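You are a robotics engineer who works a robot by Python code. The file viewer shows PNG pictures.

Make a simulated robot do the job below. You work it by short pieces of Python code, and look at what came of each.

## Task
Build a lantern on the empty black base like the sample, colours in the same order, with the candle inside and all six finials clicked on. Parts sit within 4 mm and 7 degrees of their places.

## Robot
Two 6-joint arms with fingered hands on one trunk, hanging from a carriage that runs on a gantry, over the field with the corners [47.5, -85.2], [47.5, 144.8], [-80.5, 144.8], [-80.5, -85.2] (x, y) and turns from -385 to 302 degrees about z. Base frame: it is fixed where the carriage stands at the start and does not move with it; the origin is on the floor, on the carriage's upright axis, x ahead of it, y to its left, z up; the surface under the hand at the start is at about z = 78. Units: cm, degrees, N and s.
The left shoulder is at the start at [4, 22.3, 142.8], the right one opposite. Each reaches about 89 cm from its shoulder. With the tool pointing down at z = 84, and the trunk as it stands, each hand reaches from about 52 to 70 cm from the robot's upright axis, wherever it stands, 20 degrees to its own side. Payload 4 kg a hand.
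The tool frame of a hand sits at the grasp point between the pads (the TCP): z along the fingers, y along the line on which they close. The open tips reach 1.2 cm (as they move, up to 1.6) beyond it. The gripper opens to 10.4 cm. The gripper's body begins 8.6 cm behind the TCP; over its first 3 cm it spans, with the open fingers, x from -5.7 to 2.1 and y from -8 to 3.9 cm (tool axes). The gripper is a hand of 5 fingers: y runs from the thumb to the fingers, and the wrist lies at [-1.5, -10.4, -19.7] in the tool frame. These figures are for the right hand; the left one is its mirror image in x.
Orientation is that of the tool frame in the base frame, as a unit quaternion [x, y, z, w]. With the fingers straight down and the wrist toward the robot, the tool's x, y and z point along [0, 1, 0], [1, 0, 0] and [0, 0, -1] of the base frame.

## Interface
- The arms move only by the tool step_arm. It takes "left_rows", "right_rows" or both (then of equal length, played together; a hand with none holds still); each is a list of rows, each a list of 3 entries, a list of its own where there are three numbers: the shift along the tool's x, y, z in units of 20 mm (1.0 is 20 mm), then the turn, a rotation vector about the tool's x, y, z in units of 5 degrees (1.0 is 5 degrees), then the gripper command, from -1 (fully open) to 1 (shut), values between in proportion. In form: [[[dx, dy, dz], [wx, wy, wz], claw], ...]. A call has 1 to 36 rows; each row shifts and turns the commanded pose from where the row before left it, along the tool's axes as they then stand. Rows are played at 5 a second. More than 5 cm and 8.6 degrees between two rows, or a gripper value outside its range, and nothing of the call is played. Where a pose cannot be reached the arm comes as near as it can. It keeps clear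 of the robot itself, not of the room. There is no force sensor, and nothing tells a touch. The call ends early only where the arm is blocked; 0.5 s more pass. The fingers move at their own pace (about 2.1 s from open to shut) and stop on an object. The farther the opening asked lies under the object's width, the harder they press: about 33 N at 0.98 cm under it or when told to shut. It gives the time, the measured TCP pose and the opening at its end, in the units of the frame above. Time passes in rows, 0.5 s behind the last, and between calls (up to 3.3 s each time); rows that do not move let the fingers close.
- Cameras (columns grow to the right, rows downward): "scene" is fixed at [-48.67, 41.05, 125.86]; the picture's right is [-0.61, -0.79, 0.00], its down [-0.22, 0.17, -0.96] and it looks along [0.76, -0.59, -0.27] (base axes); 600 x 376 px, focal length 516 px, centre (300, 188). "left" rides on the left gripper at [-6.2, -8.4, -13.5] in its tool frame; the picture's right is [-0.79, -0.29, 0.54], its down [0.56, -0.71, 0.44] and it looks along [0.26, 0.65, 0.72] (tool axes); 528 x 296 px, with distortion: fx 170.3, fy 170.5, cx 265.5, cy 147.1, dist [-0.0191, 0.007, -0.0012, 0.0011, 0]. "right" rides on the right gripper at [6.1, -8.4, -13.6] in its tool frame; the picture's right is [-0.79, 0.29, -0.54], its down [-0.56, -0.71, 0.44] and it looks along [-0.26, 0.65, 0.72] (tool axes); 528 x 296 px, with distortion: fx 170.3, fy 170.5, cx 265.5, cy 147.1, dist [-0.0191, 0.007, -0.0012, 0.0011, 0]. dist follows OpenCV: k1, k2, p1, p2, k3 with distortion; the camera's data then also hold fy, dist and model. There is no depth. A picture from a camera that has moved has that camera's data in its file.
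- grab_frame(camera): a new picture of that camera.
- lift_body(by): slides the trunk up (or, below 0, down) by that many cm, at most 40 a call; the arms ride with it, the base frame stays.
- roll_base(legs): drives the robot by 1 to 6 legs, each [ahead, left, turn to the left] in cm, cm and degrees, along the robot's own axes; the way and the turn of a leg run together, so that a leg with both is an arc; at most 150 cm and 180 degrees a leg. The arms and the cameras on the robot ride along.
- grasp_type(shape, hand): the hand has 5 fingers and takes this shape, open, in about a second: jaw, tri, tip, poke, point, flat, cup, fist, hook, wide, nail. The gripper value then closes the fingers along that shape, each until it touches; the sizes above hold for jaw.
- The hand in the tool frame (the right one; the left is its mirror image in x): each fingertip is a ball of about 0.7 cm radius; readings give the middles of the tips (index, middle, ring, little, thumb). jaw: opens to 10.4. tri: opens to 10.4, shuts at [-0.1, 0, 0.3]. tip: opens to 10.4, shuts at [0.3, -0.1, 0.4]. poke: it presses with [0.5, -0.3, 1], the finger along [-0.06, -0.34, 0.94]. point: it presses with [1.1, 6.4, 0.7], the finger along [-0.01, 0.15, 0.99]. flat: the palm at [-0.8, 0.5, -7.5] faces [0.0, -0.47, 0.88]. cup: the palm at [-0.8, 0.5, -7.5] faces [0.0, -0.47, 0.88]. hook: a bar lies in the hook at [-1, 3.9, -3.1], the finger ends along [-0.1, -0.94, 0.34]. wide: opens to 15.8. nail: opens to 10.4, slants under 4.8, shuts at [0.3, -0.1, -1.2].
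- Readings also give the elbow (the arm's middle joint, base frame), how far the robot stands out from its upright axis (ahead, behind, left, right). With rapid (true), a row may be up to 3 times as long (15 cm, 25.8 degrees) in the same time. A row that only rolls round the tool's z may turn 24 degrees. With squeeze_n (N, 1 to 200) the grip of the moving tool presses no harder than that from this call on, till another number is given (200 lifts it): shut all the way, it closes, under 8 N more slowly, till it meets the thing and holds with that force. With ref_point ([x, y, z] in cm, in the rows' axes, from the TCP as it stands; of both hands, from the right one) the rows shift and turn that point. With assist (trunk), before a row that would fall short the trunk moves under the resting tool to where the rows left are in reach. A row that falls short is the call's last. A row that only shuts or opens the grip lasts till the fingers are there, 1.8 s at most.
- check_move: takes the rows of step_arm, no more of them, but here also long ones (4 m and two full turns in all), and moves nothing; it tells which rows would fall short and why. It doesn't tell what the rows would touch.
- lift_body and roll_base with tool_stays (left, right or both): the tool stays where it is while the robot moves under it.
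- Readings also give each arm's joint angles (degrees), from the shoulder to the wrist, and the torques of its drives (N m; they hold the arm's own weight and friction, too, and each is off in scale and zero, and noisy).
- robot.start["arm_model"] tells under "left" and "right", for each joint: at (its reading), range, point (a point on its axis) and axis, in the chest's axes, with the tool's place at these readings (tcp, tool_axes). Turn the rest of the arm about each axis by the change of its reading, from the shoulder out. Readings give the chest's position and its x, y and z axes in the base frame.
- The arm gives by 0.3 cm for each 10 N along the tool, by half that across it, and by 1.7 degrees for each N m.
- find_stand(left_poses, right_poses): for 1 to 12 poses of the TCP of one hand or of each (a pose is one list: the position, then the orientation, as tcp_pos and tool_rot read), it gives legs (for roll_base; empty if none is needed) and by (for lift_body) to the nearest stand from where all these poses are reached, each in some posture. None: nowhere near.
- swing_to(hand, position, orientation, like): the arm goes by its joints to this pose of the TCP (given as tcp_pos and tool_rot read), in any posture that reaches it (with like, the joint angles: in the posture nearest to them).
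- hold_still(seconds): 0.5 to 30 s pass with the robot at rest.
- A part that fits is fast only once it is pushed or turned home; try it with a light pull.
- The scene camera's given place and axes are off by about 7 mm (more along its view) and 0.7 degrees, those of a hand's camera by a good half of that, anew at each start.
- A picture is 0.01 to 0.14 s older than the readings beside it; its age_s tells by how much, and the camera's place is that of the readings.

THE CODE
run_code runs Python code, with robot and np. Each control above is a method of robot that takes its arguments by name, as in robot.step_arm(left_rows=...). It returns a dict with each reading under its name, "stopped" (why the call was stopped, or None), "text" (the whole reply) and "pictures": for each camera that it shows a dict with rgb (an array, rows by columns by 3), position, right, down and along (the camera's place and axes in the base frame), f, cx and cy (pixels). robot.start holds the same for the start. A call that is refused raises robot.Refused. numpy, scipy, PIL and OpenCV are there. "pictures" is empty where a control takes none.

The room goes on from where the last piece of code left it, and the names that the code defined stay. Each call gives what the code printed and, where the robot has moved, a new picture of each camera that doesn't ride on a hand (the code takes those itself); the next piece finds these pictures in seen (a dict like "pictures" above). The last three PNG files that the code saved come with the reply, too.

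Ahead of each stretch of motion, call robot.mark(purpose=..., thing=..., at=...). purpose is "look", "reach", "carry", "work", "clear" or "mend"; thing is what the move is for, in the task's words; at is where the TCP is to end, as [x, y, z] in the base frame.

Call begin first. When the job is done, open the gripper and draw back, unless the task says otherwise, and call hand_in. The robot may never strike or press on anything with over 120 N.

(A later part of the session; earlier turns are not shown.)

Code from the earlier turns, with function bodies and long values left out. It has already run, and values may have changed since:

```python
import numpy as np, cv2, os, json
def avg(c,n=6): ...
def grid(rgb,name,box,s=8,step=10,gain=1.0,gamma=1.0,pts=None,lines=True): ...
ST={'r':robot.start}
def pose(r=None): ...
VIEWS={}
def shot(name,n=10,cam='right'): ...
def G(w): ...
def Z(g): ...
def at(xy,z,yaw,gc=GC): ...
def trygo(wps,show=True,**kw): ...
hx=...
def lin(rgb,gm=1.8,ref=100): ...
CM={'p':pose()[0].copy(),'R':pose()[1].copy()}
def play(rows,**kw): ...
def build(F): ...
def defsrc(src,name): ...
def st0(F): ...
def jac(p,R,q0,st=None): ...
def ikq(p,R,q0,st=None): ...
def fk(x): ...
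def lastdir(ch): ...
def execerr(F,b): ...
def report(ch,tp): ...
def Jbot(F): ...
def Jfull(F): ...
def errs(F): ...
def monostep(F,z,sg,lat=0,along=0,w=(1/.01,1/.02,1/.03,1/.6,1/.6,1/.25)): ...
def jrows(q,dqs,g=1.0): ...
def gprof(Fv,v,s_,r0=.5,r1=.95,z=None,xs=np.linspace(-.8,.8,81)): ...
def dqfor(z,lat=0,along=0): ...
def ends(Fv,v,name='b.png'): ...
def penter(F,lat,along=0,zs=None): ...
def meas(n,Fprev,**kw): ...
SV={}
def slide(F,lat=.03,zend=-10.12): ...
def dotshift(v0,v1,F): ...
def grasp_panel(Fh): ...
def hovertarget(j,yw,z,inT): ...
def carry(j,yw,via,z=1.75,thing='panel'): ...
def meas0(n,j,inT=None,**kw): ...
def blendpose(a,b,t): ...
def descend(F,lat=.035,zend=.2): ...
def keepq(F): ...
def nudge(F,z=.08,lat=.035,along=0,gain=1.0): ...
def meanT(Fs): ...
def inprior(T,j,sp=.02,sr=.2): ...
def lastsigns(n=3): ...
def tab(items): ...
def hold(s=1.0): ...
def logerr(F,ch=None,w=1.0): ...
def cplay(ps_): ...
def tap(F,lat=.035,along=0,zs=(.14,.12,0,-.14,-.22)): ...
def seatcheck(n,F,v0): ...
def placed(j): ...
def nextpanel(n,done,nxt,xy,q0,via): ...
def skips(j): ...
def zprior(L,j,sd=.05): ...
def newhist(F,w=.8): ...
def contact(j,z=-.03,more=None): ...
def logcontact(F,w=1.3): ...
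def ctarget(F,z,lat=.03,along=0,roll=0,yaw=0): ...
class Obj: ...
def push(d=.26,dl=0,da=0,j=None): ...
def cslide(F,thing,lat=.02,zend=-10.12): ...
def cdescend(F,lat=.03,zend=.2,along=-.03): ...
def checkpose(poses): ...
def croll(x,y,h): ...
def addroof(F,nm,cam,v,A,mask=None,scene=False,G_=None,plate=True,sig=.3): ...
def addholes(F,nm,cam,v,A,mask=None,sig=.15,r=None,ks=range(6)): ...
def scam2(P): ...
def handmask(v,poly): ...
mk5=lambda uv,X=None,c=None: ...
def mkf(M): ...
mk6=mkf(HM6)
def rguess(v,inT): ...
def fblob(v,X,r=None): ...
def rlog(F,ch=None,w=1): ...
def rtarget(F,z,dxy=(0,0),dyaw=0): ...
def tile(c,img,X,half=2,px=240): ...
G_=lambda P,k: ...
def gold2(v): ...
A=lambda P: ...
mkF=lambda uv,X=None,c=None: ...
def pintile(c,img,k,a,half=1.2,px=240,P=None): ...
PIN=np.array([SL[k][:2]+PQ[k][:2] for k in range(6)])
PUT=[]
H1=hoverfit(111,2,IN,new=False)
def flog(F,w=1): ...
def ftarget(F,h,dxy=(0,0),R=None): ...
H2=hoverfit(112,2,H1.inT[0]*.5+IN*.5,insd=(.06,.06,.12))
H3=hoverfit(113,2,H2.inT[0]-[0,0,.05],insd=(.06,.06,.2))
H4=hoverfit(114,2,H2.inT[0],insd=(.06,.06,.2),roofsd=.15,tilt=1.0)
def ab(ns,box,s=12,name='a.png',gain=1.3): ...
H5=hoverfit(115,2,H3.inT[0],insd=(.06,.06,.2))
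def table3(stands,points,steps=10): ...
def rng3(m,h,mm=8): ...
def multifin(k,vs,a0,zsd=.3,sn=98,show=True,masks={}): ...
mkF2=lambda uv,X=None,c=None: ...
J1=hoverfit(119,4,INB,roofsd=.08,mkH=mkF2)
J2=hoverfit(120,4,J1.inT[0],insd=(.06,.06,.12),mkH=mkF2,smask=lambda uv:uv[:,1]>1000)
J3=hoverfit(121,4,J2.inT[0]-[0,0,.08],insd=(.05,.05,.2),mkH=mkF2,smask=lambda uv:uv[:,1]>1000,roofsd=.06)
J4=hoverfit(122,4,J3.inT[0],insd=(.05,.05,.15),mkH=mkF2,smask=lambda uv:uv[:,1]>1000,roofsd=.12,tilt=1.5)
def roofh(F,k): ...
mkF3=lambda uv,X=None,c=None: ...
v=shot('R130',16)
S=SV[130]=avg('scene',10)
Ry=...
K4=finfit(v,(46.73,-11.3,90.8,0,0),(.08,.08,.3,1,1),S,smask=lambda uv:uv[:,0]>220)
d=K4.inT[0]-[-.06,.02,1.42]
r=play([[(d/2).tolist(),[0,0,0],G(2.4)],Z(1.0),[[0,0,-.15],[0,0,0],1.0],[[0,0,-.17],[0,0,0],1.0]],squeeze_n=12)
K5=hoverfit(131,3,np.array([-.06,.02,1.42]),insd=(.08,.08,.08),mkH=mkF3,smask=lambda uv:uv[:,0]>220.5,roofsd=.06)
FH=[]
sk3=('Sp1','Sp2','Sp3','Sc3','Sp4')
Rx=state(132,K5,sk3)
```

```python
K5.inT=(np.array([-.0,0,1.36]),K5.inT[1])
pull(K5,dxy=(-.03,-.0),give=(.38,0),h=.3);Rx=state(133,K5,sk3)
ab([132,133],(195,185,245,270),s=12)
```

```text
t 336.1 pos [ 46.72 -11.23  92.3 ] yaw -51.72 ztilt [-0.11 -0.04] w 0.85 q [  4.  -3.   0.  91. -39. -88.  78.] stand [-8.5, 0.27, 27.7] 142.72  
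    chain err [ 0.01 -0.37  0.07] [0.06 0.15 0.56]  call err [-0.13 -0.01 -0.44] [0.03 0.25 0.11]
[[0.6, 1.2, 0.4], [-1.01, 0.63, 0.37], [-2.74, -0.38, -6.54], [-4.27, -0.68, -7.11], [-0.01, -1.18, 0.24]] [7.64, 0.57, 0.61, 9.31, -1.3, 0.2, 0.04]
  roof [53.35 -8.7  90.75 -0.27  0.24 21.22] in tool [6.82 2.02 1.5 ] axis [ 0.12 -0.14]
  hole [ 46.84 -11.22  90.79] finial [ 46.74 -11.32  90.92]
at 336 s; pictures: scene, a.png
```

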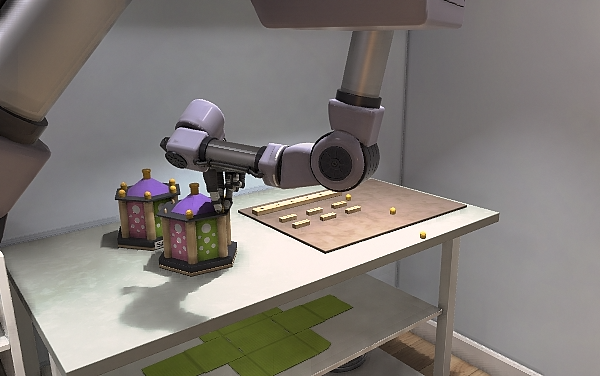

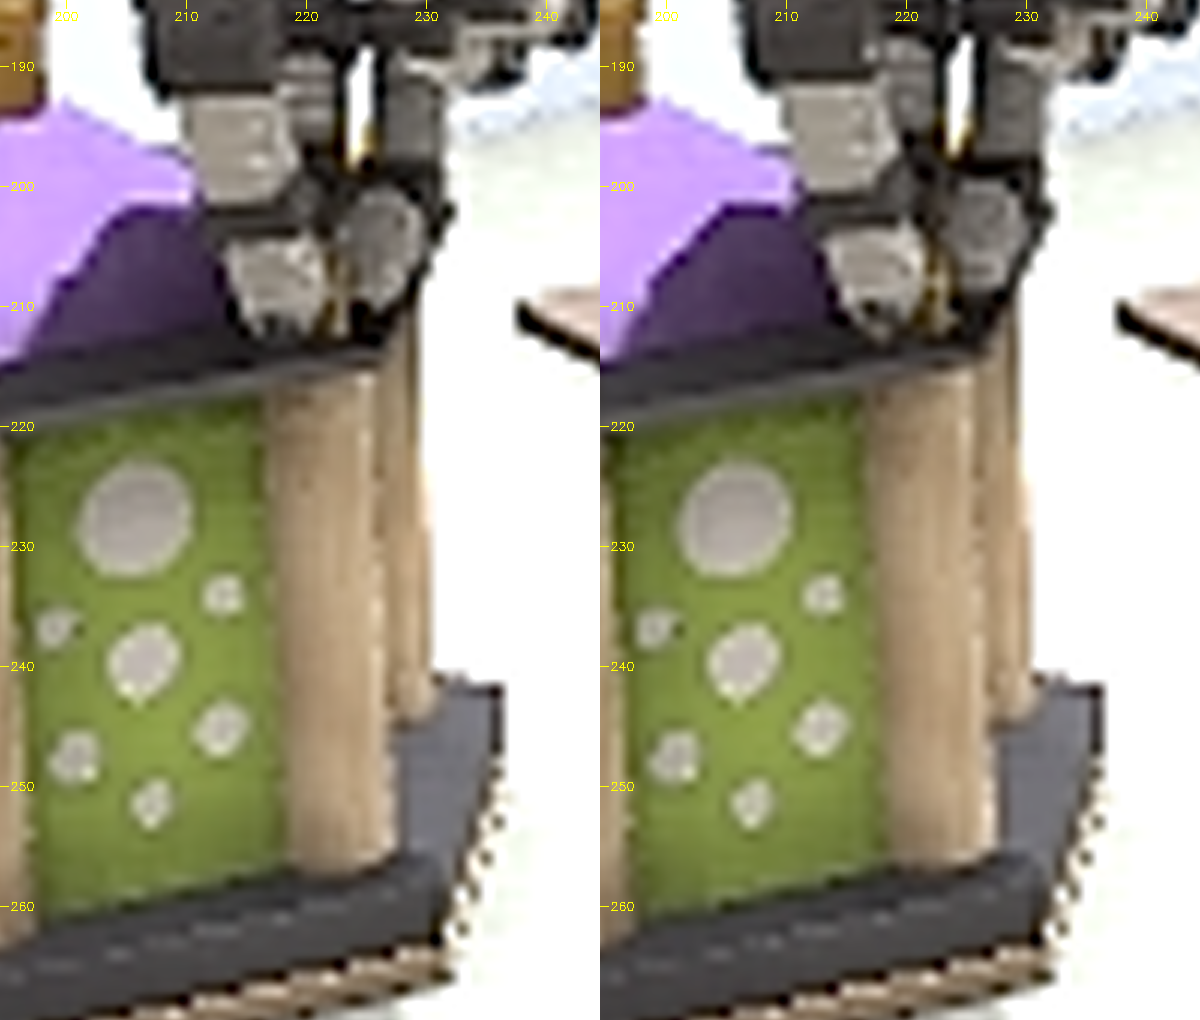

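```python
c0=(CM['p'].copy(),CM['R'].copy());robot.mark(purpose='work',thing='finial',at=list(map(float,c0[0]+[0,0,.3])))
cplay([(c0[0]+[-.05,0,.3]*np.array(t),c0[1]) for t in (.6,1)]);print(ST['r']['right_fingertips'],ST['r']['right_joint torques'])
K5.inT=(np.array([-.0,0,1.48]),K5.inT[1]);Rx=state(134,K5,sk3)
ab([133,134],(195,185,245,270),s=12)
```

```text
t 336.9 pos [ 46.67 -11.18  92.52] yaw -51.72 ztilt [-0.11 -0.04] w 0.85 q [  4.  -3.   0.  92. -39. -88.  78.] stand [-8.5, 0.27, 27.7] 142.73  
    chain err [ 0.01 -0.32 -0.01] [0.06 0.15 0.56]  call err [-0.    0.05 -0.08] [0. 0. 0.]
[[0.6, 1.19, 0.42], [-1.01, 0.63, 0.37], [-2.74, -0.38, -6.54], [-4.27, -0.68, -7.11], [0.02, -1.06, 0.22]] [8.17, 0.73, 0.47, 9.19, -1.37, 0.21, 0.03]
  roof [53.34 -8.69 91.   -0.75  0.82 20.78] in tool [6.83 2.1  1.58] axis [ 0.9  -0.15]
  hole [ 46.81 -11.16  91.12] finial [ 46.68 -11.26  91.12]
at 337 s; pictures: scene, a.png
```

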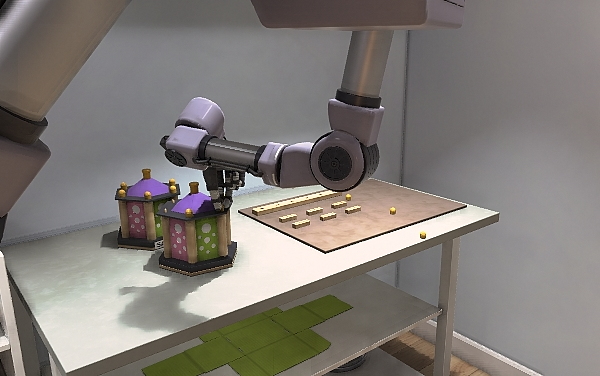

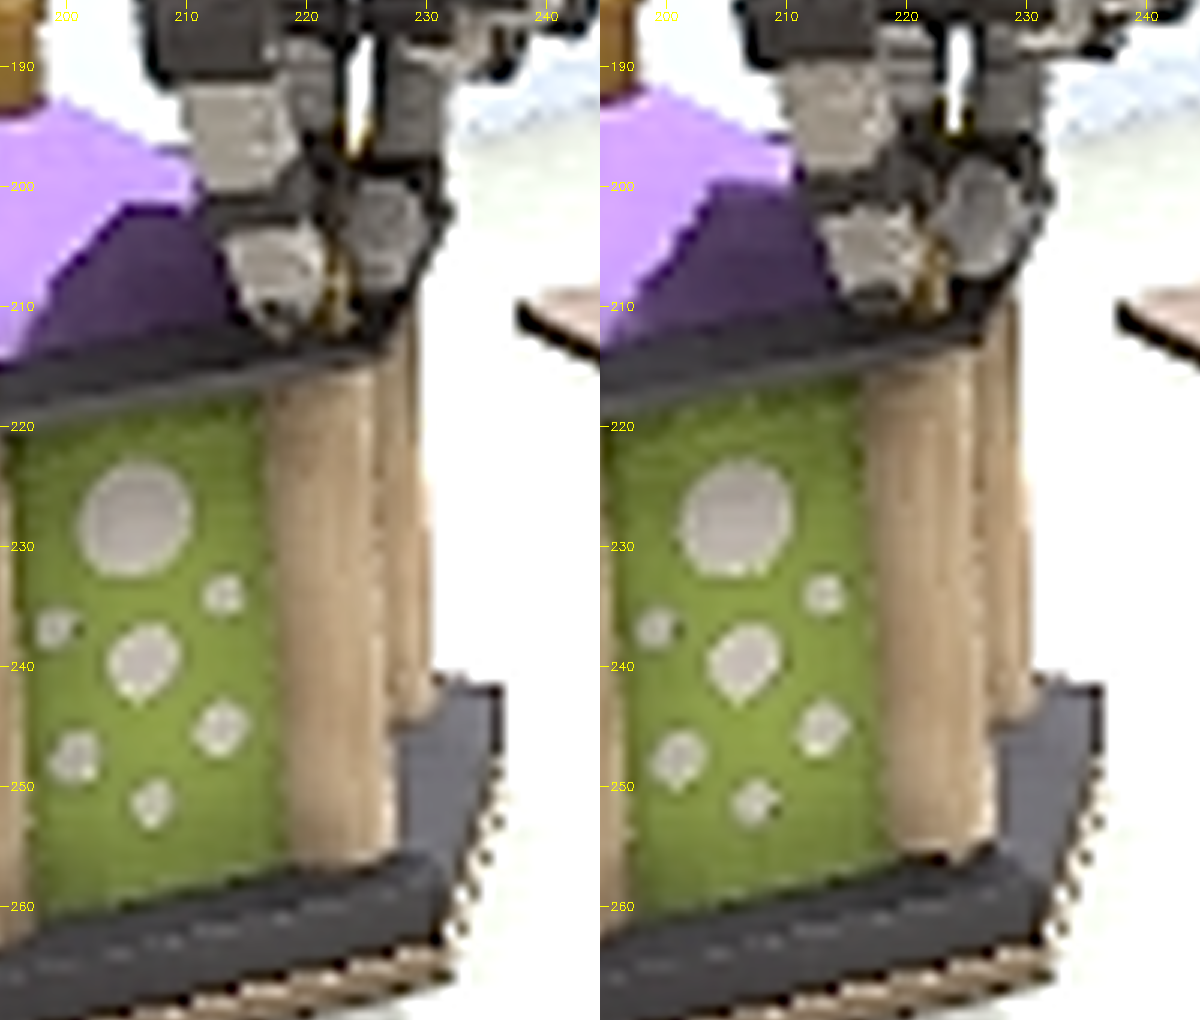

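```python
def vedge(n,u0,u1,v0,v1,ch=(.5,.3,-.2)):
    a=lin(SV[n]['rgb'][v0:v1+1,u0:u1+1],1.3)@np.array(ch);a=a.mean(1);hi=a[:2].mean();lo=a[-2:].mean();return v0-.5+np.sum((a-lo)/(hi-lo))
feet={'j1':(165,169,253,261),'j2':(190,195,259,267),'j3':(220,224,252,261),'j4':(228,229,240,248)}
for n in (108,113,114,115,117,120,121,122,123,124,127,128,129,130,132,133,134):
    print(n,{k:round(float(vedge(n,*b)),2) for k,b in feet.items()},'knob',round(float(vedge(n,191,196,178,186,(-.5,0,1))),2))
ab([133,134],(150,175,240,280),s=8)
d=SV[134]['rgb'].astype(float)-SV[133]['rgb'];grid(np.clip(128+d*1.5,0,255).astype(np.uint8),'b.png',(150,175,240,280),8,lines=False)
d=SV[122]['rgb'].astype(float)-SV[121]['rgb'];grid(np.clip(128+d*1.5,0,255).astype(np.uint8),'c.png',(150,175,240,280),8,lines=False)
```

```text
108 {'j1': 257.17, 'j2': 263.08, 'j3': 256.85, 'j4': 237.9} knob 182.89
113 {'j1': 257.41, 'j2': 263.12, 'j3': 256.81, 'j4': 243.62} knob 178.7
114 {'j1': 257.43, 'j2': 262.64, 'j3': 256.46, 'j4': 243.64} knob 234.39
115 {'j1': 257.36, 'j2': 263.23, 'j3': 256.52, 'j4': 243.73} knob 180.3
117 {'j1': 257.12, 'j2': 262.76, 'j3': 256.37, 'j4': 243.61} knob 182.85
120 {'j1': 257.27, 'j2': 263.11, 'j3': 255.52, 'j4': 243.38} knob 182.84
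121 {'j1': 257.24, 'j2': 263.06, 'j3': 255.6, 'j4': 243.16} knob 182.78
122 {'j1': 257.22, 'j2': 263.08, 'j3': 255.47, 'j4': 243.35} knob 182.54
123 {'j1': 257.17, 'j2': 263.24, 'j3': 255.56, 'j4': 243.53} knob 182.88
124 {'j1': 257.14, 'j2': 263.01, 'j3': 256.35, 'j4': 243.69} knob 182.86
127 {'j1': 257.17, 'j2': 263.16, 'j3': 255.5, 'j4': 243.72} knob 182.86
128 {'j1': 257.18, 'j2': 263.19, 'j3': 255.48, 'j4': 243.75} knob 182.63
129 {'j1': 257.23, 'j2': 263.28, 'j3': 255.48, 'j4': 243.62} knob 182.8
130 {'j1': 257.32, 'j2': 263.26, 'j3': 255.55, 'j4': 243.63} knob 182.81
132 {'j1': 257.13, 'j2': 263.24, 'j3': 255.61, 'j4': 243.62} knob 182.78
133 {'j1': 257.28, 'j2': 263.17, 'j3': 255.39, 'j4': 243.78} knob 182.64
134 {'j1': 257.37, 'j2': 262.58, 'j3': 254.55, 'j4': 243.8} knob 181.57
at 337 s; pictures: a.png, b.png, c.png
```

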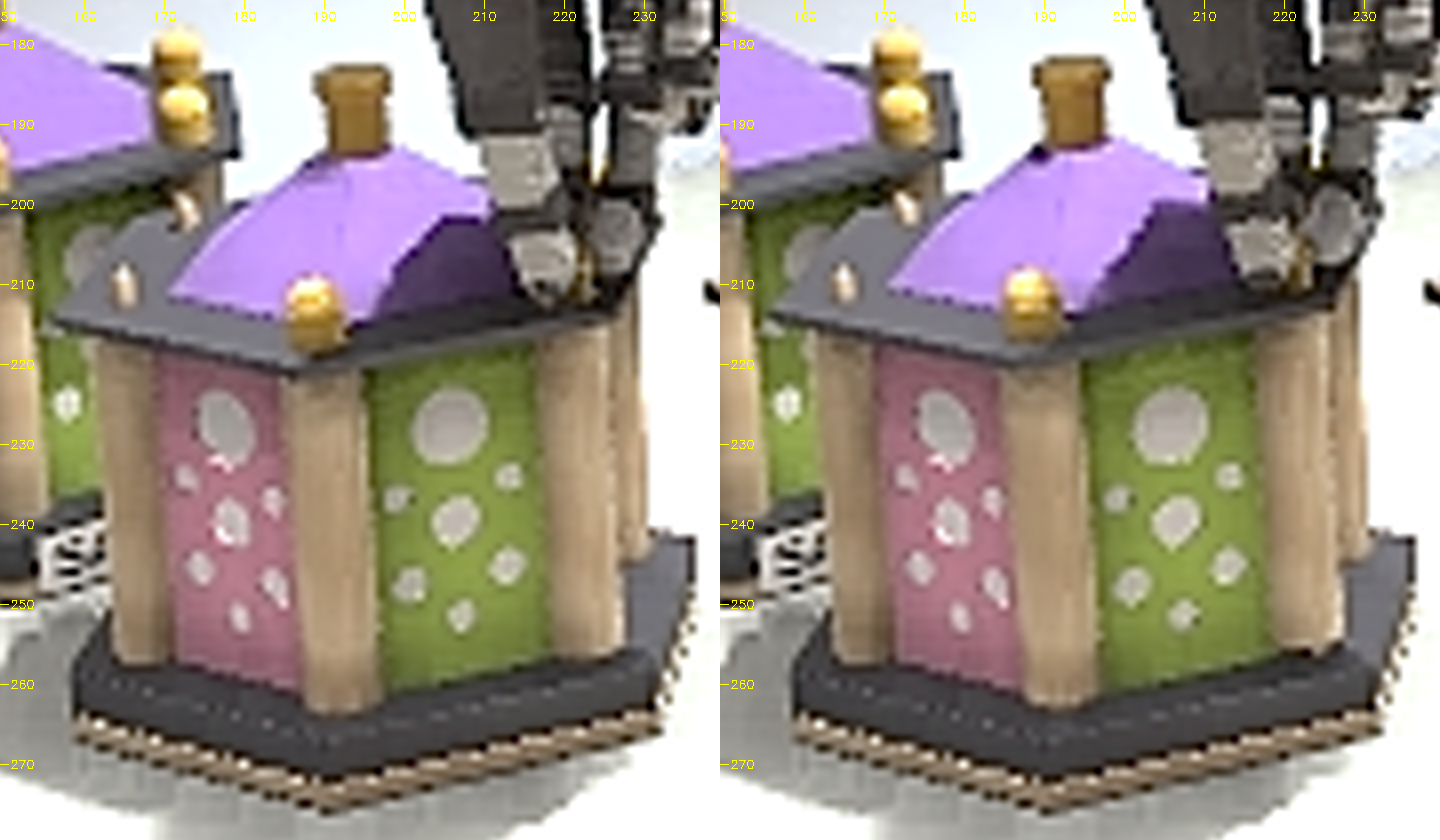

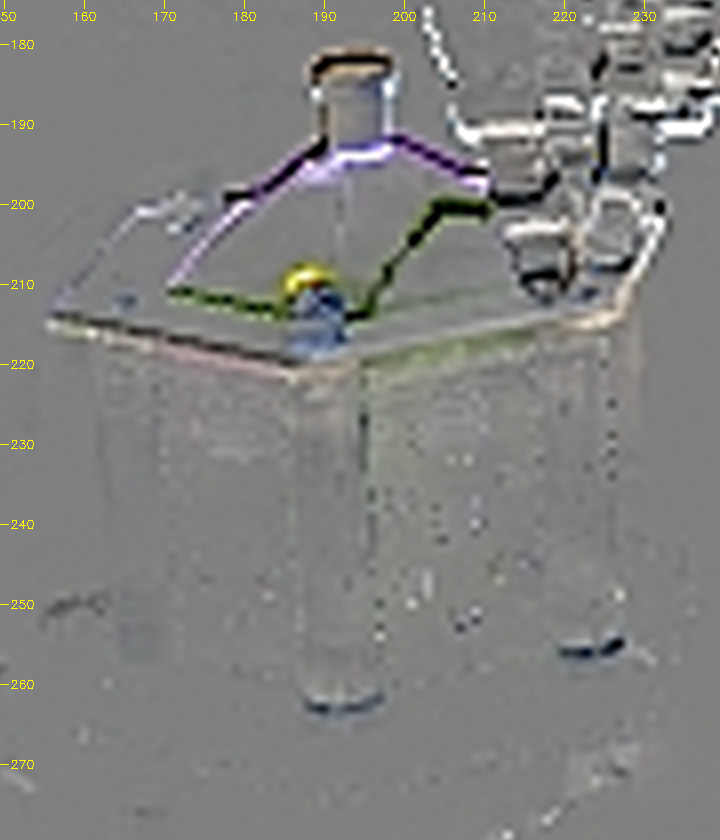

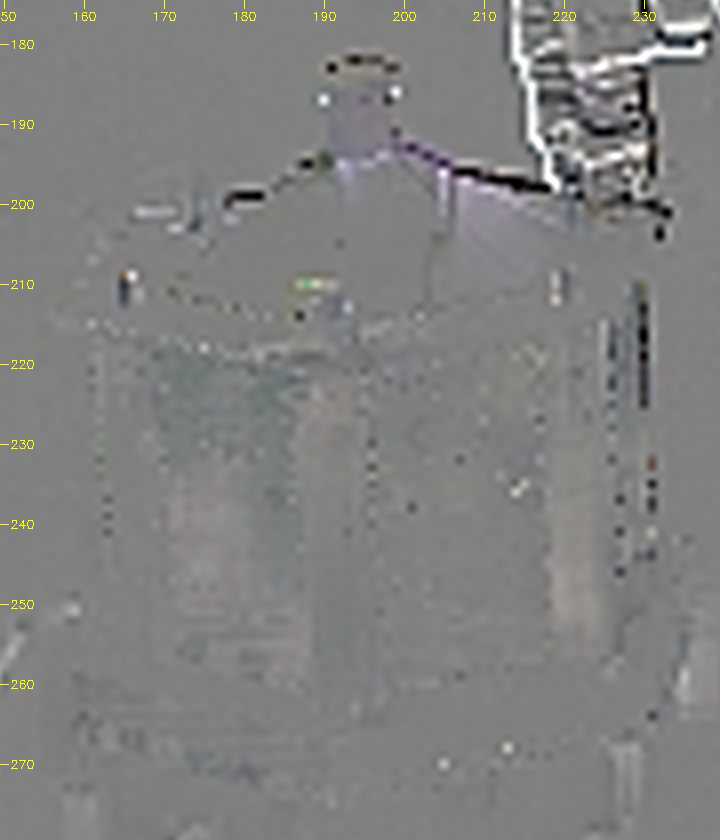

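```python
SV['134b']=avg('scene',30)
c0=(CM['p'].copy(),CM['R'].copy());robot.mark(purpose='work',thing='finial',at=list(map(float,pose()[0]+[-.16,-.17,-.45])))
cplay([(c0[0]+d,c0[1]) for d in ([-.1,-.1,-.08],[-.16,-.17,-.25],[-.18,-.17,-.48],[-.2,-.17,-.56])]);print(ST['r']['right_fingertips'],ST['r']['right_joint torques'])
Rx=state(135,K5,sk3);SV['135b']=avg('scene',30)
ab(['134b','135b'],(214,232,240,262),s=24)
d=SV['134b']['rgb'].astype(float)-SV['135b']['rgb'];grid(np.clip(128+d*1.5,0,255).astype(np.uint8),'b.png',(150,175,240,280),8,lines=False)
```

```text
t 338.8 pos [ 46.57 -11.39  92.16] yaw -51.72 ztilt [0. 0.] w 0.93 q [  3.  -3.   0.  91. -39. -88.  79.] stand [-8.5, 0.27, 27.7] 142.73  
    chain err [ 0.11 -0.36  0.19] [0.09 0.05 0.56]  call err [ 0.1  -0.04  0.2 ] [ 0.04 -0.11  0.  ]
[[0.65, 1.13, 0.29], [-1.01, 0.63, 0.37], [-2.74, -0.38, -6.54], [-4.27, -0.68, -7.11], [0.04, -1.22, 0.16]] [6.27, 0.09, 0.51, 7.69, -0.96, -0.17, -0.04]
  roof [53.17 -8.83 90.79  0.05 -0.25 21.06] in tool [6.89 2.05 1.36] axis [-0.38 -0.13]
  hole [ 46.65 -11.34  90.76] finial [ 46.48 -11.48  90.69]
at 339 s; pictures: scene, a.png, b.png
```

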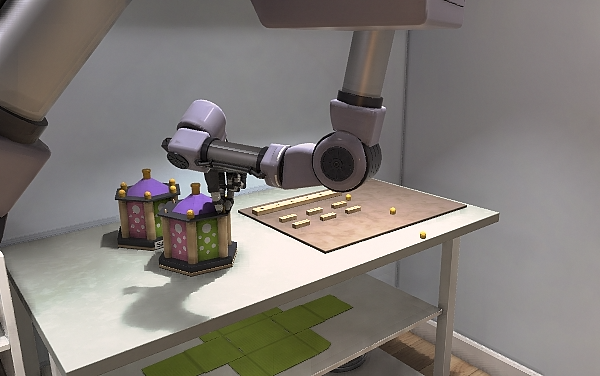

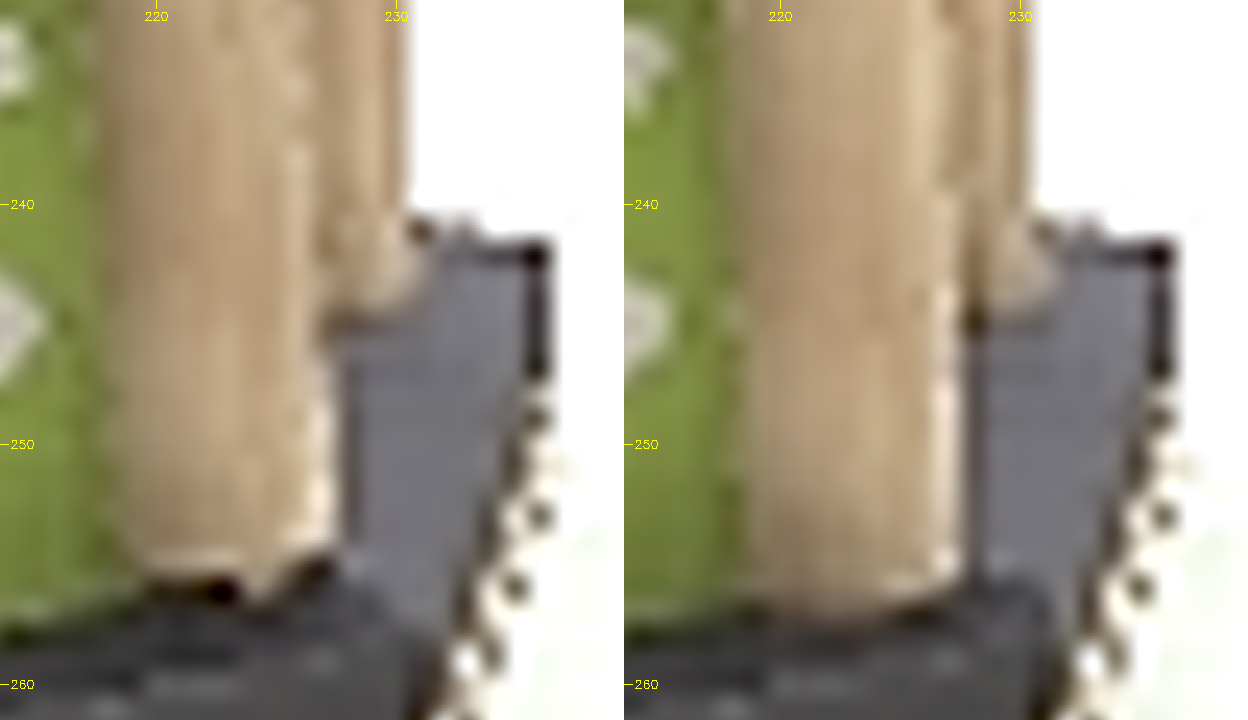

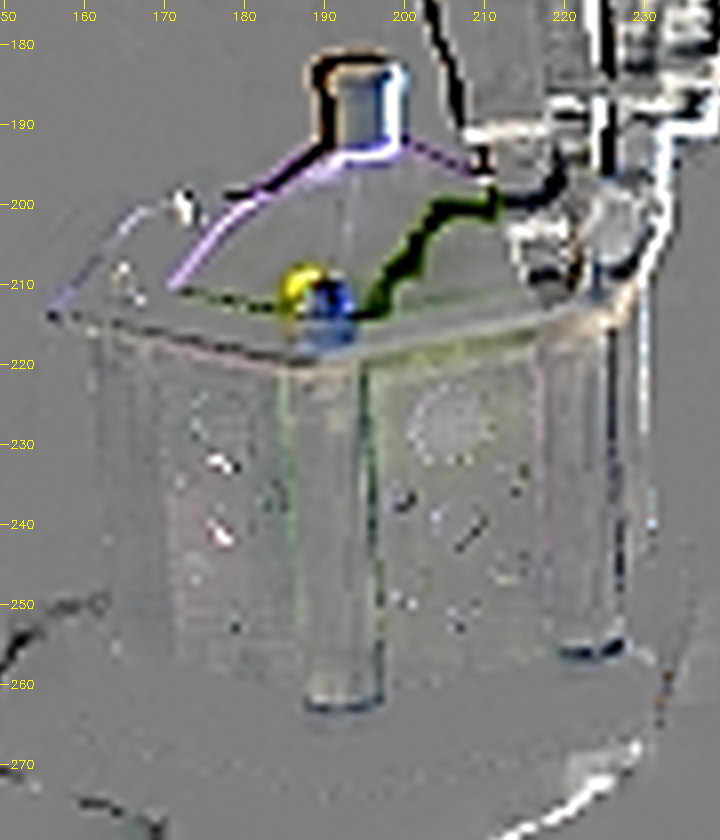

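```python
robot.mark(purpose='clear',thing='finial',at=list(map(float,pose()[0]+[0,0,3])))
play([Z(G(2.8))]);PUT.append(3)
v=shot('R136',16);S=SV[136]=avg('scene',12)
Ry=rooffit(v,Rx.v['a'],(.3,.3,.15,.6,.6,2),mk6,holes=(),rads=(2,1.5,1.2),S=S,skip=sk3,show=False)
print([rW(Ry.v['a'],hx(6.984,k)[None])[0].round(2).tolist() for k in range(6)])
Q4=finfit(v,(*PIN[4],90.8,0,0),(.2,.2,.05,1,1),None,rads=(3,2,1.5))
Q3=finfit(v,(46.6,-11.4,90.76,0,0),(.2,.2,.05,1,1),None,rads=(3,2,1.5),draw=False)
Q2=finfit(v,(*PIN[2],90.76,0,0),(.2,.2,.05,1,1),None,rads=(3,2,1.5),draw=False)
grid(v['rgb'],'b.png',(140,75,300,245),6,gain=1.5,gamma=.75,lines=False)
```

```text
t 340.4 pos [ 46.53 -11.42  92.03] yaw -51.72 ztilt [-0.11 -0.04] w 3.08 q [  3.  -3.   0.  91. -39. -88.  79.] stand [-8.5, 0.27, 27.7] 142.73  
    chain err [ 0.07 -0.39  0.06] [0.06 0.15 0.56]  call err [-0.04 -0.03 -0.13] [-0.04  0.11 -0.  ]
  roof [53.32 -8.76 90.72  0.06 -0.17 21.17] in tool [7.09 2.08 1.33] axis [-0.38 -0.12]
[[59.83, -6.24, 90.74], [54.39, -1.86, 90.73], [47.88, -4.38, 90.7], [46.8, -11.28, 90.69], [52.24, -15.66, 90.71], [58.76, -13.14, 90.73]]
  finial [ 52.35 -15.72  90.8   -0.2    0.26] +- [0.07 0.1  0.05 0.97 0.88] d [-0.02  0.01 -0.    0.   -0.   -0.  ] in tool [1.95 7.01 1.25] axis [ 0.2 -0.1] r,h [0.74] [0.97]
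  H-1 n5 0.12/0.13; H1 n5 0.04/0.05; Hfoot n8 -0.01/0.28; Hdome n12 -0.02/0.08
  finial [ 46.74 -11.3   90.76  -0.23   0.22] +- [0.07 0.09 0.05 0.97 0.8 ] d [-0.02 -0.01  0.    0.   -0.   -0.  ] in tool [0.29 0.05 1.31] axis [ 0.2 -0.1] r,h [0.78] [0.96]
  H-1 n5 -0.07/0.13; H1 n5 -0.07/0.09; Hfoot n8 0.03/0.06; Hdome n12 0.02/0.17
  finial [47.77 -4.38 90.76 -0.29 -0.2 ] +- [0.07 0.07 0.05 0.81 0.71] d [-0.03 -0.   -0.    0.    0.    0.01] in tool [ 5.4  -4.74  1.29] axis [-0.1 -0.4] r,h [0.76] [0.97]
  H-1 n5 -0.02/0.03; H1 n5 -0.13/0.06; Hfoot n8 0.12/0.24; Hdome n12 0.00/0.10
at 340 s; pictures: scene, t.png, b.png
```

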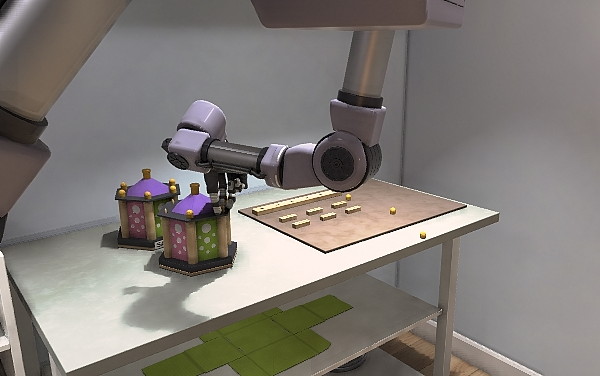

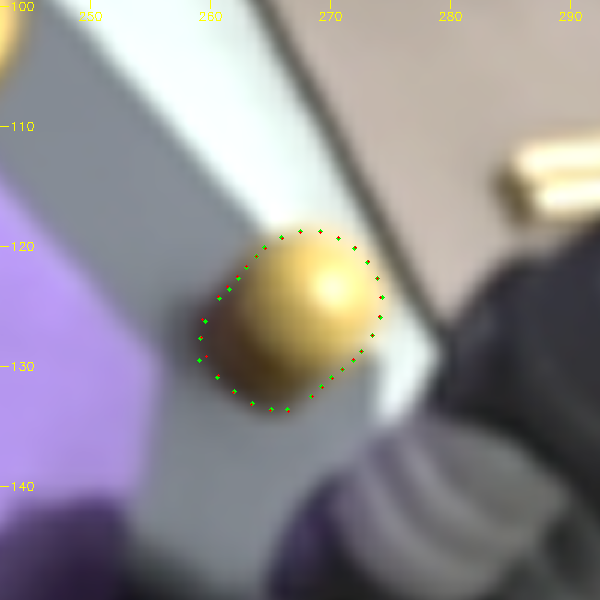

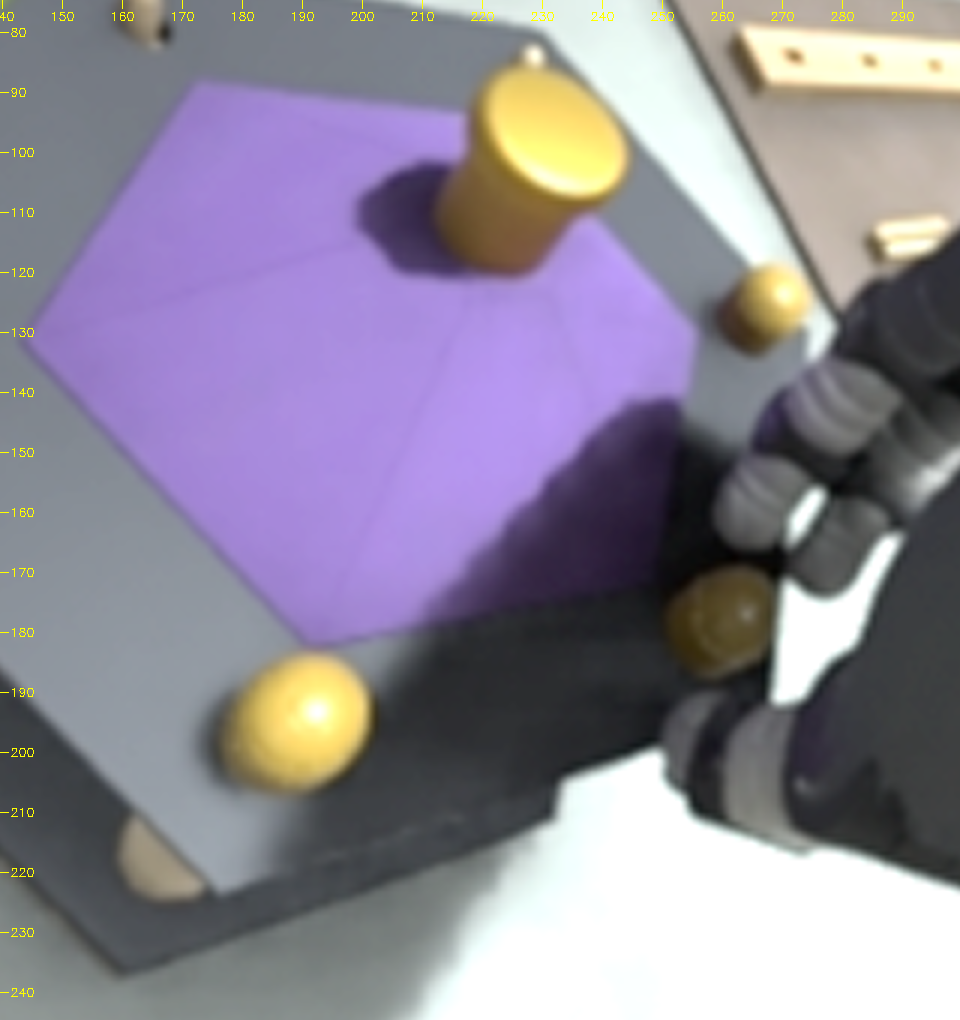

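```python
ROOF=np.array([53.29,-8.75,90.72,0,0,21.2]);PIN[4]=[52.31,-15.68];PIN[3]=[46.73,-11.3];PIN[2]=[47.74,-4.39]
p,R=pose();g4=np.array([-.06,.02,0]);y4=-14
w=[(p+[0,0,3.0],R,G(3.0),2.0),(*at(PIN[4],95.0,y4,g4),G(3.2),2.5),(*at(PIN[4],92.2,y4,g4),G(3.0),1.2)]
robot.mark(purpose='mend',thing='finial',at=[52.31,-15.68,92.2])
trygo(w,blend=1.2)
v=shot('R137',16);S=SV[137]=avg('scene',12)
Ry=rooffit(v,ROOF,(.3,.3,.15,.6,.6,2),mk6,holes=(),rads=(2,1.5,1.2),S=S,skip=('Sp1','Sp2','Sp4'),show=False)
Q4=finfit(v,(*PIN[4],90.78,0,0),(.15,.15,.15,1,1),S,rads=(3,2,1.5),smask=lambda uv:uv[:,0]<222.5)
```

```text
min margin 21 at row 2, max joint step 4
t 343.8 pos [ 52.23 -15.62  92.19] yaw -14.22 ztilt [-0.05  0.25] w 3.12 q [ -1.  14.   0.  96. -12. -69.  47.] stand [-8.5, 0.27, 27.7] 142.73  
    chain err [ 0.04 -0.34  0.03] [0.31 0.2  0.34]  call err [-0.08 -0.   -0.01] [ 0.25  0.05 -0.22]
   rows 14 err [-0.08 -0.   -0.01] [ 0.25  0.05 -0.22]
  roof [53.29 -8.71 90.73 -0.11 -0.1  21.3 ] in tool [ 6.99 -0.67  1.53] axis [ 0.24 -0.25]
  finial [ 52.29 -15.63  90.74  -0.31   0.14] +- [0.08 0.07 0.11 0.9  0.88] d [ 0.01  0.01  0.    0.   -0.    0.  ] in tool [-0.03  0.07  1.46] axis [ 0.5 -0. ] r,h [0.77] [0.96]
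  H-1 n5 -0.01/0.08; H1 n5 -0.02/0.06; Hfoot n8 0.03/0.11; Hdome n12 -0.01/0.09; S-1 n3 -0.08/0.02; Sdome n2 0.04/0.09
at 344 s; pictures: scene, t.png
```

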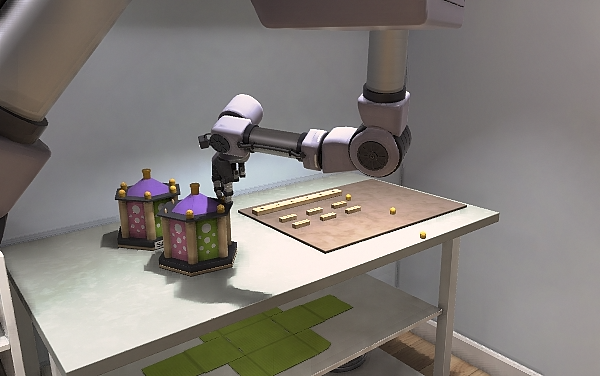

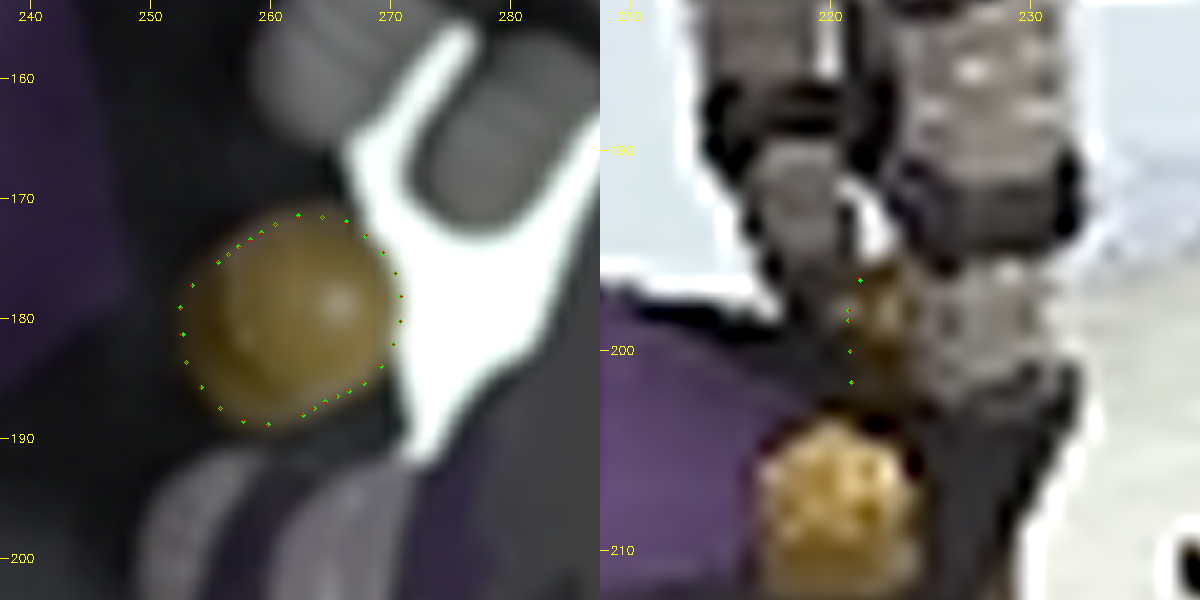

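```python
robot.mark(purpose='mend',thing='finial',at=list(map(float,pose()[0]+[0,0,.6])))
r=play([Z(1.0),[[0,0,-.14],[0,0,0],1.0],[[0,0,-.17],[0,0,0],1.0]],squeeze_n=12);print(r['right_fingertips'])
PUT.remove(4)
L5=hoverfit(138,4,np.array([-.04,.05,1.46]),insd=(.08,.08,.06),mkH=mkF3,smask=lambda uv:uv[:,0]>1000,roofsd=.1,tilt=1)
d=SV[138]['rgb'].astype(float)-SV[137]['rgb'];grid(np.clip(128+d*1.5,0,255).astype(np.uint8),'b.png',(150,175,240,280),8,lines=False)
```

```text
t 345.7 pos [ 52.21 -15.51  92.82] yaw -14.22 ztilt [-0.05  0.25] w 0.56 q [ -1.  14.   0.  97. -12. -70.  47.] stand [-8.5, 0.27, 27.7] 142.73  
    chain err [ 0.02 -0.23  0.04] [0.31 0.2  0.34]  call err [-0.02  0.11  0.01] [0. 0. 0.]
[[0.6, 0.95, 0.45], [-1.06, 0.69, 0.36], [-2.52, -0.74, -6.09], [-4.22, -0.88, -6.66], [0.03, -1.38, 0.3]]
  finial [ 52.09 -15.64  91.29   0.88  -4.89] +- [0.07 0.07 0.08 2.4  2.11] d [ 0.04 -0.03 -0.01 -0.01  0.01  0.09] in tool [-0.1  -0.12  1.51] axis [-1.9 -4.6] r,h [0.75] [0.96]
  H-1 n5 -0.05/0.08; Hdome n6 0.08/0.13; Hrp0 n10 0.07/0.30; Hrc0 n8 -0.28/0.11; Hrp1 n10 0.16/0.12; Hrc1 n8 -0.14/0.13; Hrp2 n9 0.02/0.23; Hrc2 n8 -0.06/0.21; Hrp3 n8 0.08/0.04; Hrc3 n8 -0.16/0.09; Hrp4 n3 0.25/0.02; Hrc4 n8 -0.09/0.17; Hrp5 n8 0.18/0.06; Hrc5 n2 -0.19/0.01
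  ERR xy, height over roof [-0.22  0.04  0.57] roof [-0.09  0.07  0.03 -0.32 -0.3  -0.17] tips (array([-0.08, -0.12]), np.float64(1.2674612571141564)) torques [6.77, 7.84, 0.57, 8.82, -1.06, 0.67, 0.02]
at 346 s; pictures: scene, t.png, b.png
```

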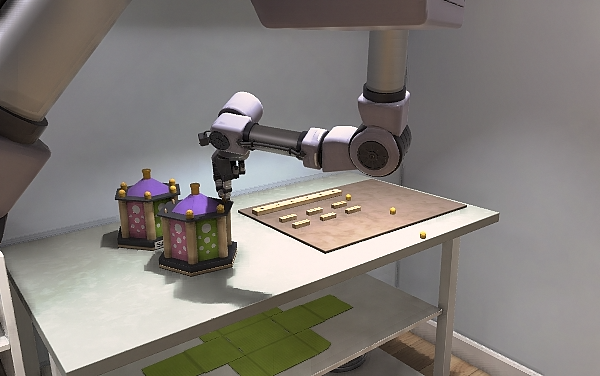

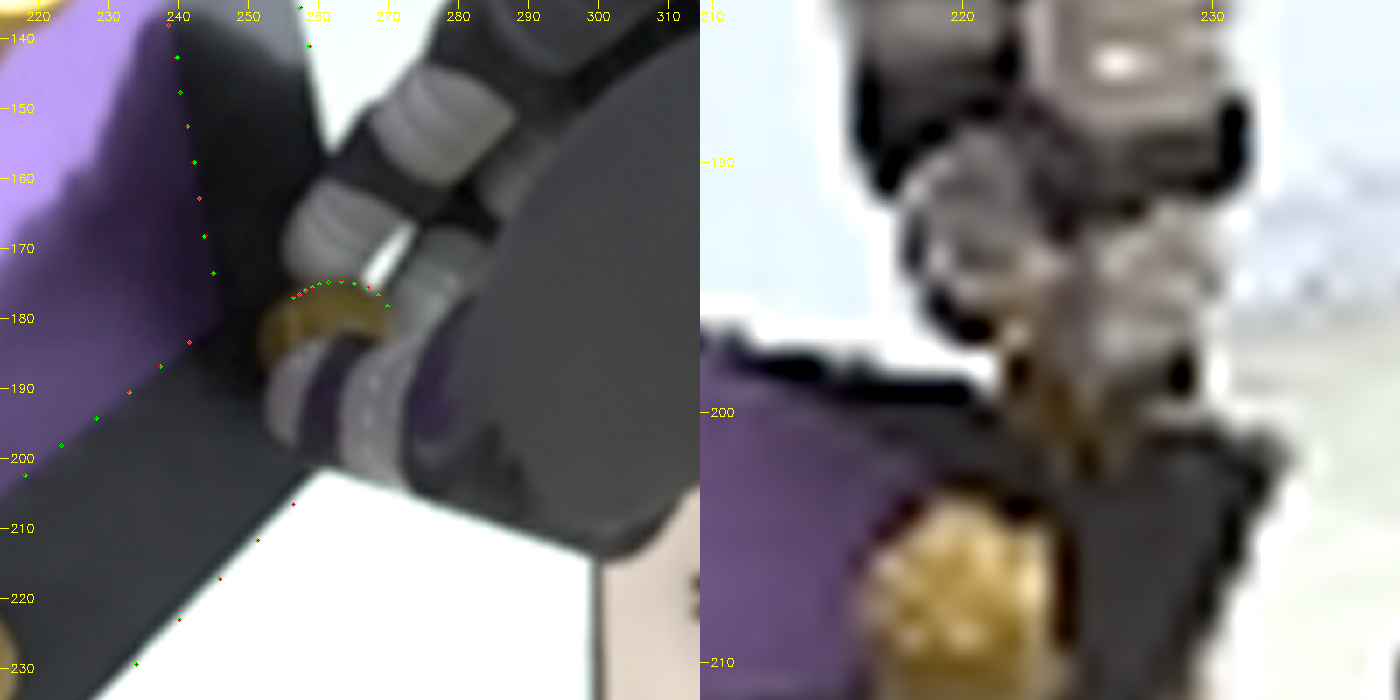

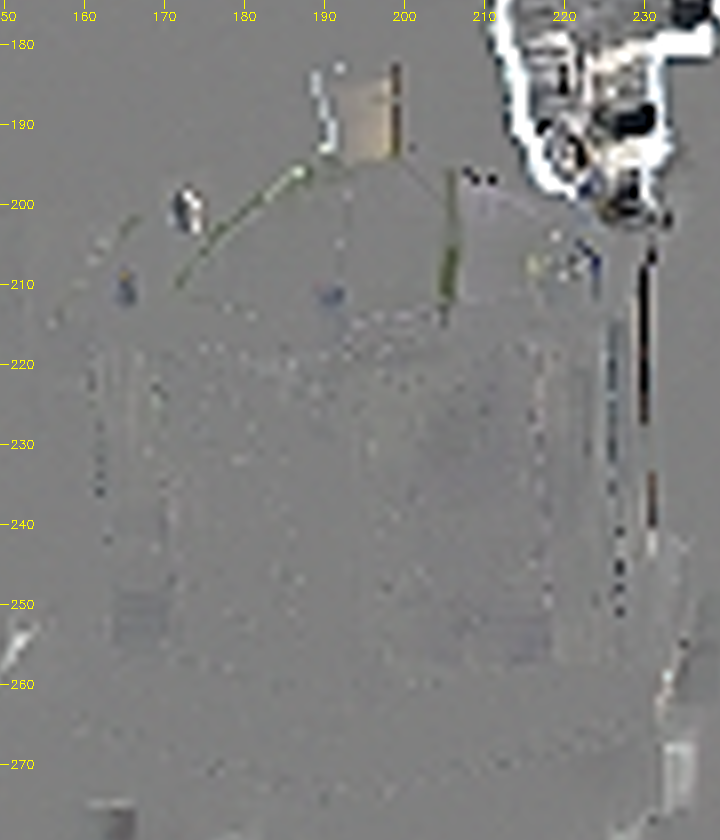

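```python
mkF4=lambda uv,X=None,c=None:uv[:,1]<np.interp(uv[:,0],[250,253,257,275],[187,185.5,181,181])
L5=hoverfit(138,4,np.array([-.08,-.1,1.48]),insd=(.1,.1,.06),mkH=mkF4,smask=lambda uv:uv[:,0]>1000,roofsd=.1,tilt=.3,new=False,axsd=5)
for n in (119,120,121,122):
    print(n);F=finfit(VIEWS['R%d'%n],{119:J1,120:J2,121:J3,122:J4}[n].v['a'],(.2,.2,.05,5,5),None,mask=mkF4,draw=False)
for n,F in ((111,H1),(112,H2),(113,H3),(114,H4),(115,H5),(131,K5)):
    print(n);F=finfit(VIEWS['R%d'%n],F.v['a'],(.2,.2,.05,5,5),None,mask=mkF,draw=False)
```

```text
finial [ 52.01 -15.61  91.3    0.47  -2.87] +- [0.07 0.07 0.08 2.72 2.61] d [ 0.04 -0.03 -0.02  0.03  0.03  0.09] in tool [-0.09 -0.21  1.49] axis [-1.  -2.8] r,h [0.77] [0.97]
  H-1 n5 -0.09/0.08; Hfoot n4 -0.09/0.34; Hdome n7 0.02/0.15; Hrp0 n10 0.08/0.30; Hrc0 n8 -0.28/0.11; Hrp1 n10 0.18/0.12; Hrc1 n8 -0.16/0.13; Hrp2 n9 0.02/0.23; Hrc2 n8 -0.08/0.22; Hrp3 n8 0.10/0.04; Hrc3 n8 -0.14/0.09; Hrp4 n3 0.22/0.02; Hrc4 n8 -0.11/0.17; Hrp5 n8 0.15/0.06; Hrc5 n2 -0.21/0.02
  ERR xy, height over roof [-0.3   0.07  0.58] roof [-0.09  0.07  0.03 -0.23 -0.22 -0.16] tips (array([-0.08, -0.12]), np.float64(1.2674612571141564)) torques [6.77, 7.84, 0.57, 8.82, -1.06, 0.67, 0.02]
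119
  finial [ 52.15 -15.65  94.06   0.98  -1.12] +- [0.08 0.08 0.05 3.01 2.65] d [ 0.   -0.01 -0.01 -0.   -0.    0.  ] in tool [ 0.03 -0.18  1.42] axis [-1.3 -0.5] r,h [0.78] [0.98]
  H-1 n5 -0.07/0.09; Hfoot n4 -0.01/0.14; Hdome n8 -0.01/0.14
120
  finial [ 52.2  -15.49  91.27   3.52  -0.25] +- [0.08 0.08 0.05 3.11 2.66] d [ 0.   -0.01 -0.   -0.   -0.    0.  ] in tool [ 0.09 -0.22  1.4 ] axis [-3.4  1.2] r,h [0.77] [0.98]
  H-1 n5 -0.01/0.04; Hfoot n4 -0.05/0.09; Hdome n8 -0.02/0.08
121
  finial [ 52.34 -15.46  90.76   1.53  -1.91] +- [0.08 0.08 0.05 3.04 2.62] d [-0.   -0.01 -0.01 -0.    0.    0.  ] in tool [ 0.09 -0.17  1.32] axis [-2.1 -0.8] r,h [0.78] [0.98]
  H-1 n5 -0.09/0.08; Hfoot n4 -0.01/0.09; Hdome n8 -0.00/0.12
122
  finial [ 52.24 -15.57  90.98   1.92  -7.16] +- [0.08 0.08 0.05 3.13 2.37] d [-0.   -0.   -0.01 -0.    0.    0.  ] in tool [ 0.12 -0.11  1.39] axis [-4.3 -5.8] r,h [0.78] [0.97]
  H-1 n5 -0.19/0.09; Hfoot n5 0.04/0.19; Hdome n7 0.04/0.14
111
  finial [47.48 -4.14 92.16  5.28  3.69] +- [0.09 0.07 0.05 1.92 3.7 ] d [-0.  0. -0. -0. -0. -0.] in tool [-0.03  0.09  1.14] axis [-6.  -0.8] r,h [0.76] [0.97]
  H-1 n5 0.03/0.04; Hfoot n3 -0.03/0.01; Hdome n8 -0.00/0.08
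112
  finial [47.52 -4.5  91.34  5.18  4.3 ] +- [0.09 0.07 0.05 1.93 3.75] d [-0.    0.01  0.   -0.   -0.    0.  ] in tool [-0.08  0.16  1.26] axis [-6.4 -0.3] r,h [0.76] [0.97]
  H-1 n5 0.05/0.07; Hfoot n3 -0.05/0.03; Hdome n8 -0.01/0.14
113
  finial [47.62 -4.42 90.67  1.75  2.44] +- [0.1  0.07 0.05 2.06 3.67] d [-0.    0.01  0.    0.   -0.   -0.  ] in tool [-0.07  0.02  1.04] axis [-2.7  1. ] r,h [0.75] [0.97]
  H-1 n5 0.03/0.03; Hfoot n2 -0.03/0.03; Hdome n8 0.01/0.11
114
  finial [47.6  -4.42 91.04  1.19  0.81] +- [0.1  0.07 0.05 2.09 3.58] d [ 0.    0.    0.01  0.   -0.    0.  ] in tool [-0.12  0.07  1.16] axis [-1.  0.] r,h [0.75] [0.97]
  H-1 n5 0.02/0.06; Hfoot n2 -0.02/0.03; Hdome n8 0.01/0.10
115
  finial [47.7  -4.45 90.69  1.16  1.93] +- [0.1  0.07 0.05 2.06 3.65] d [-0.01  0.01 -0.    0.   -0.    0.  ] in tool [-0.08  0.03  1.03] axis [-2.  1.] r,h [0.75] [0.97]
  H-1 n5 0.05/0.05; Hfoot n2 -0.02/0.04; Hdome n8 0.00/0.11
131
  finial [ 46.74 -11.23  91.42  -1.3    4.22] +- [0.07 0.11 0.05 4.58 2.17] d [-0.01 -0.01  0.   -0.   -0.   -0.  ] in tool [-0.06  0.01  1.52] axis [3.9 1.4] r,h [0.76] [0.97]
  H-1 n5 -0.01/0.08; Hdome n8 0.01/0.04
at 346 s; pictures: t.png
```

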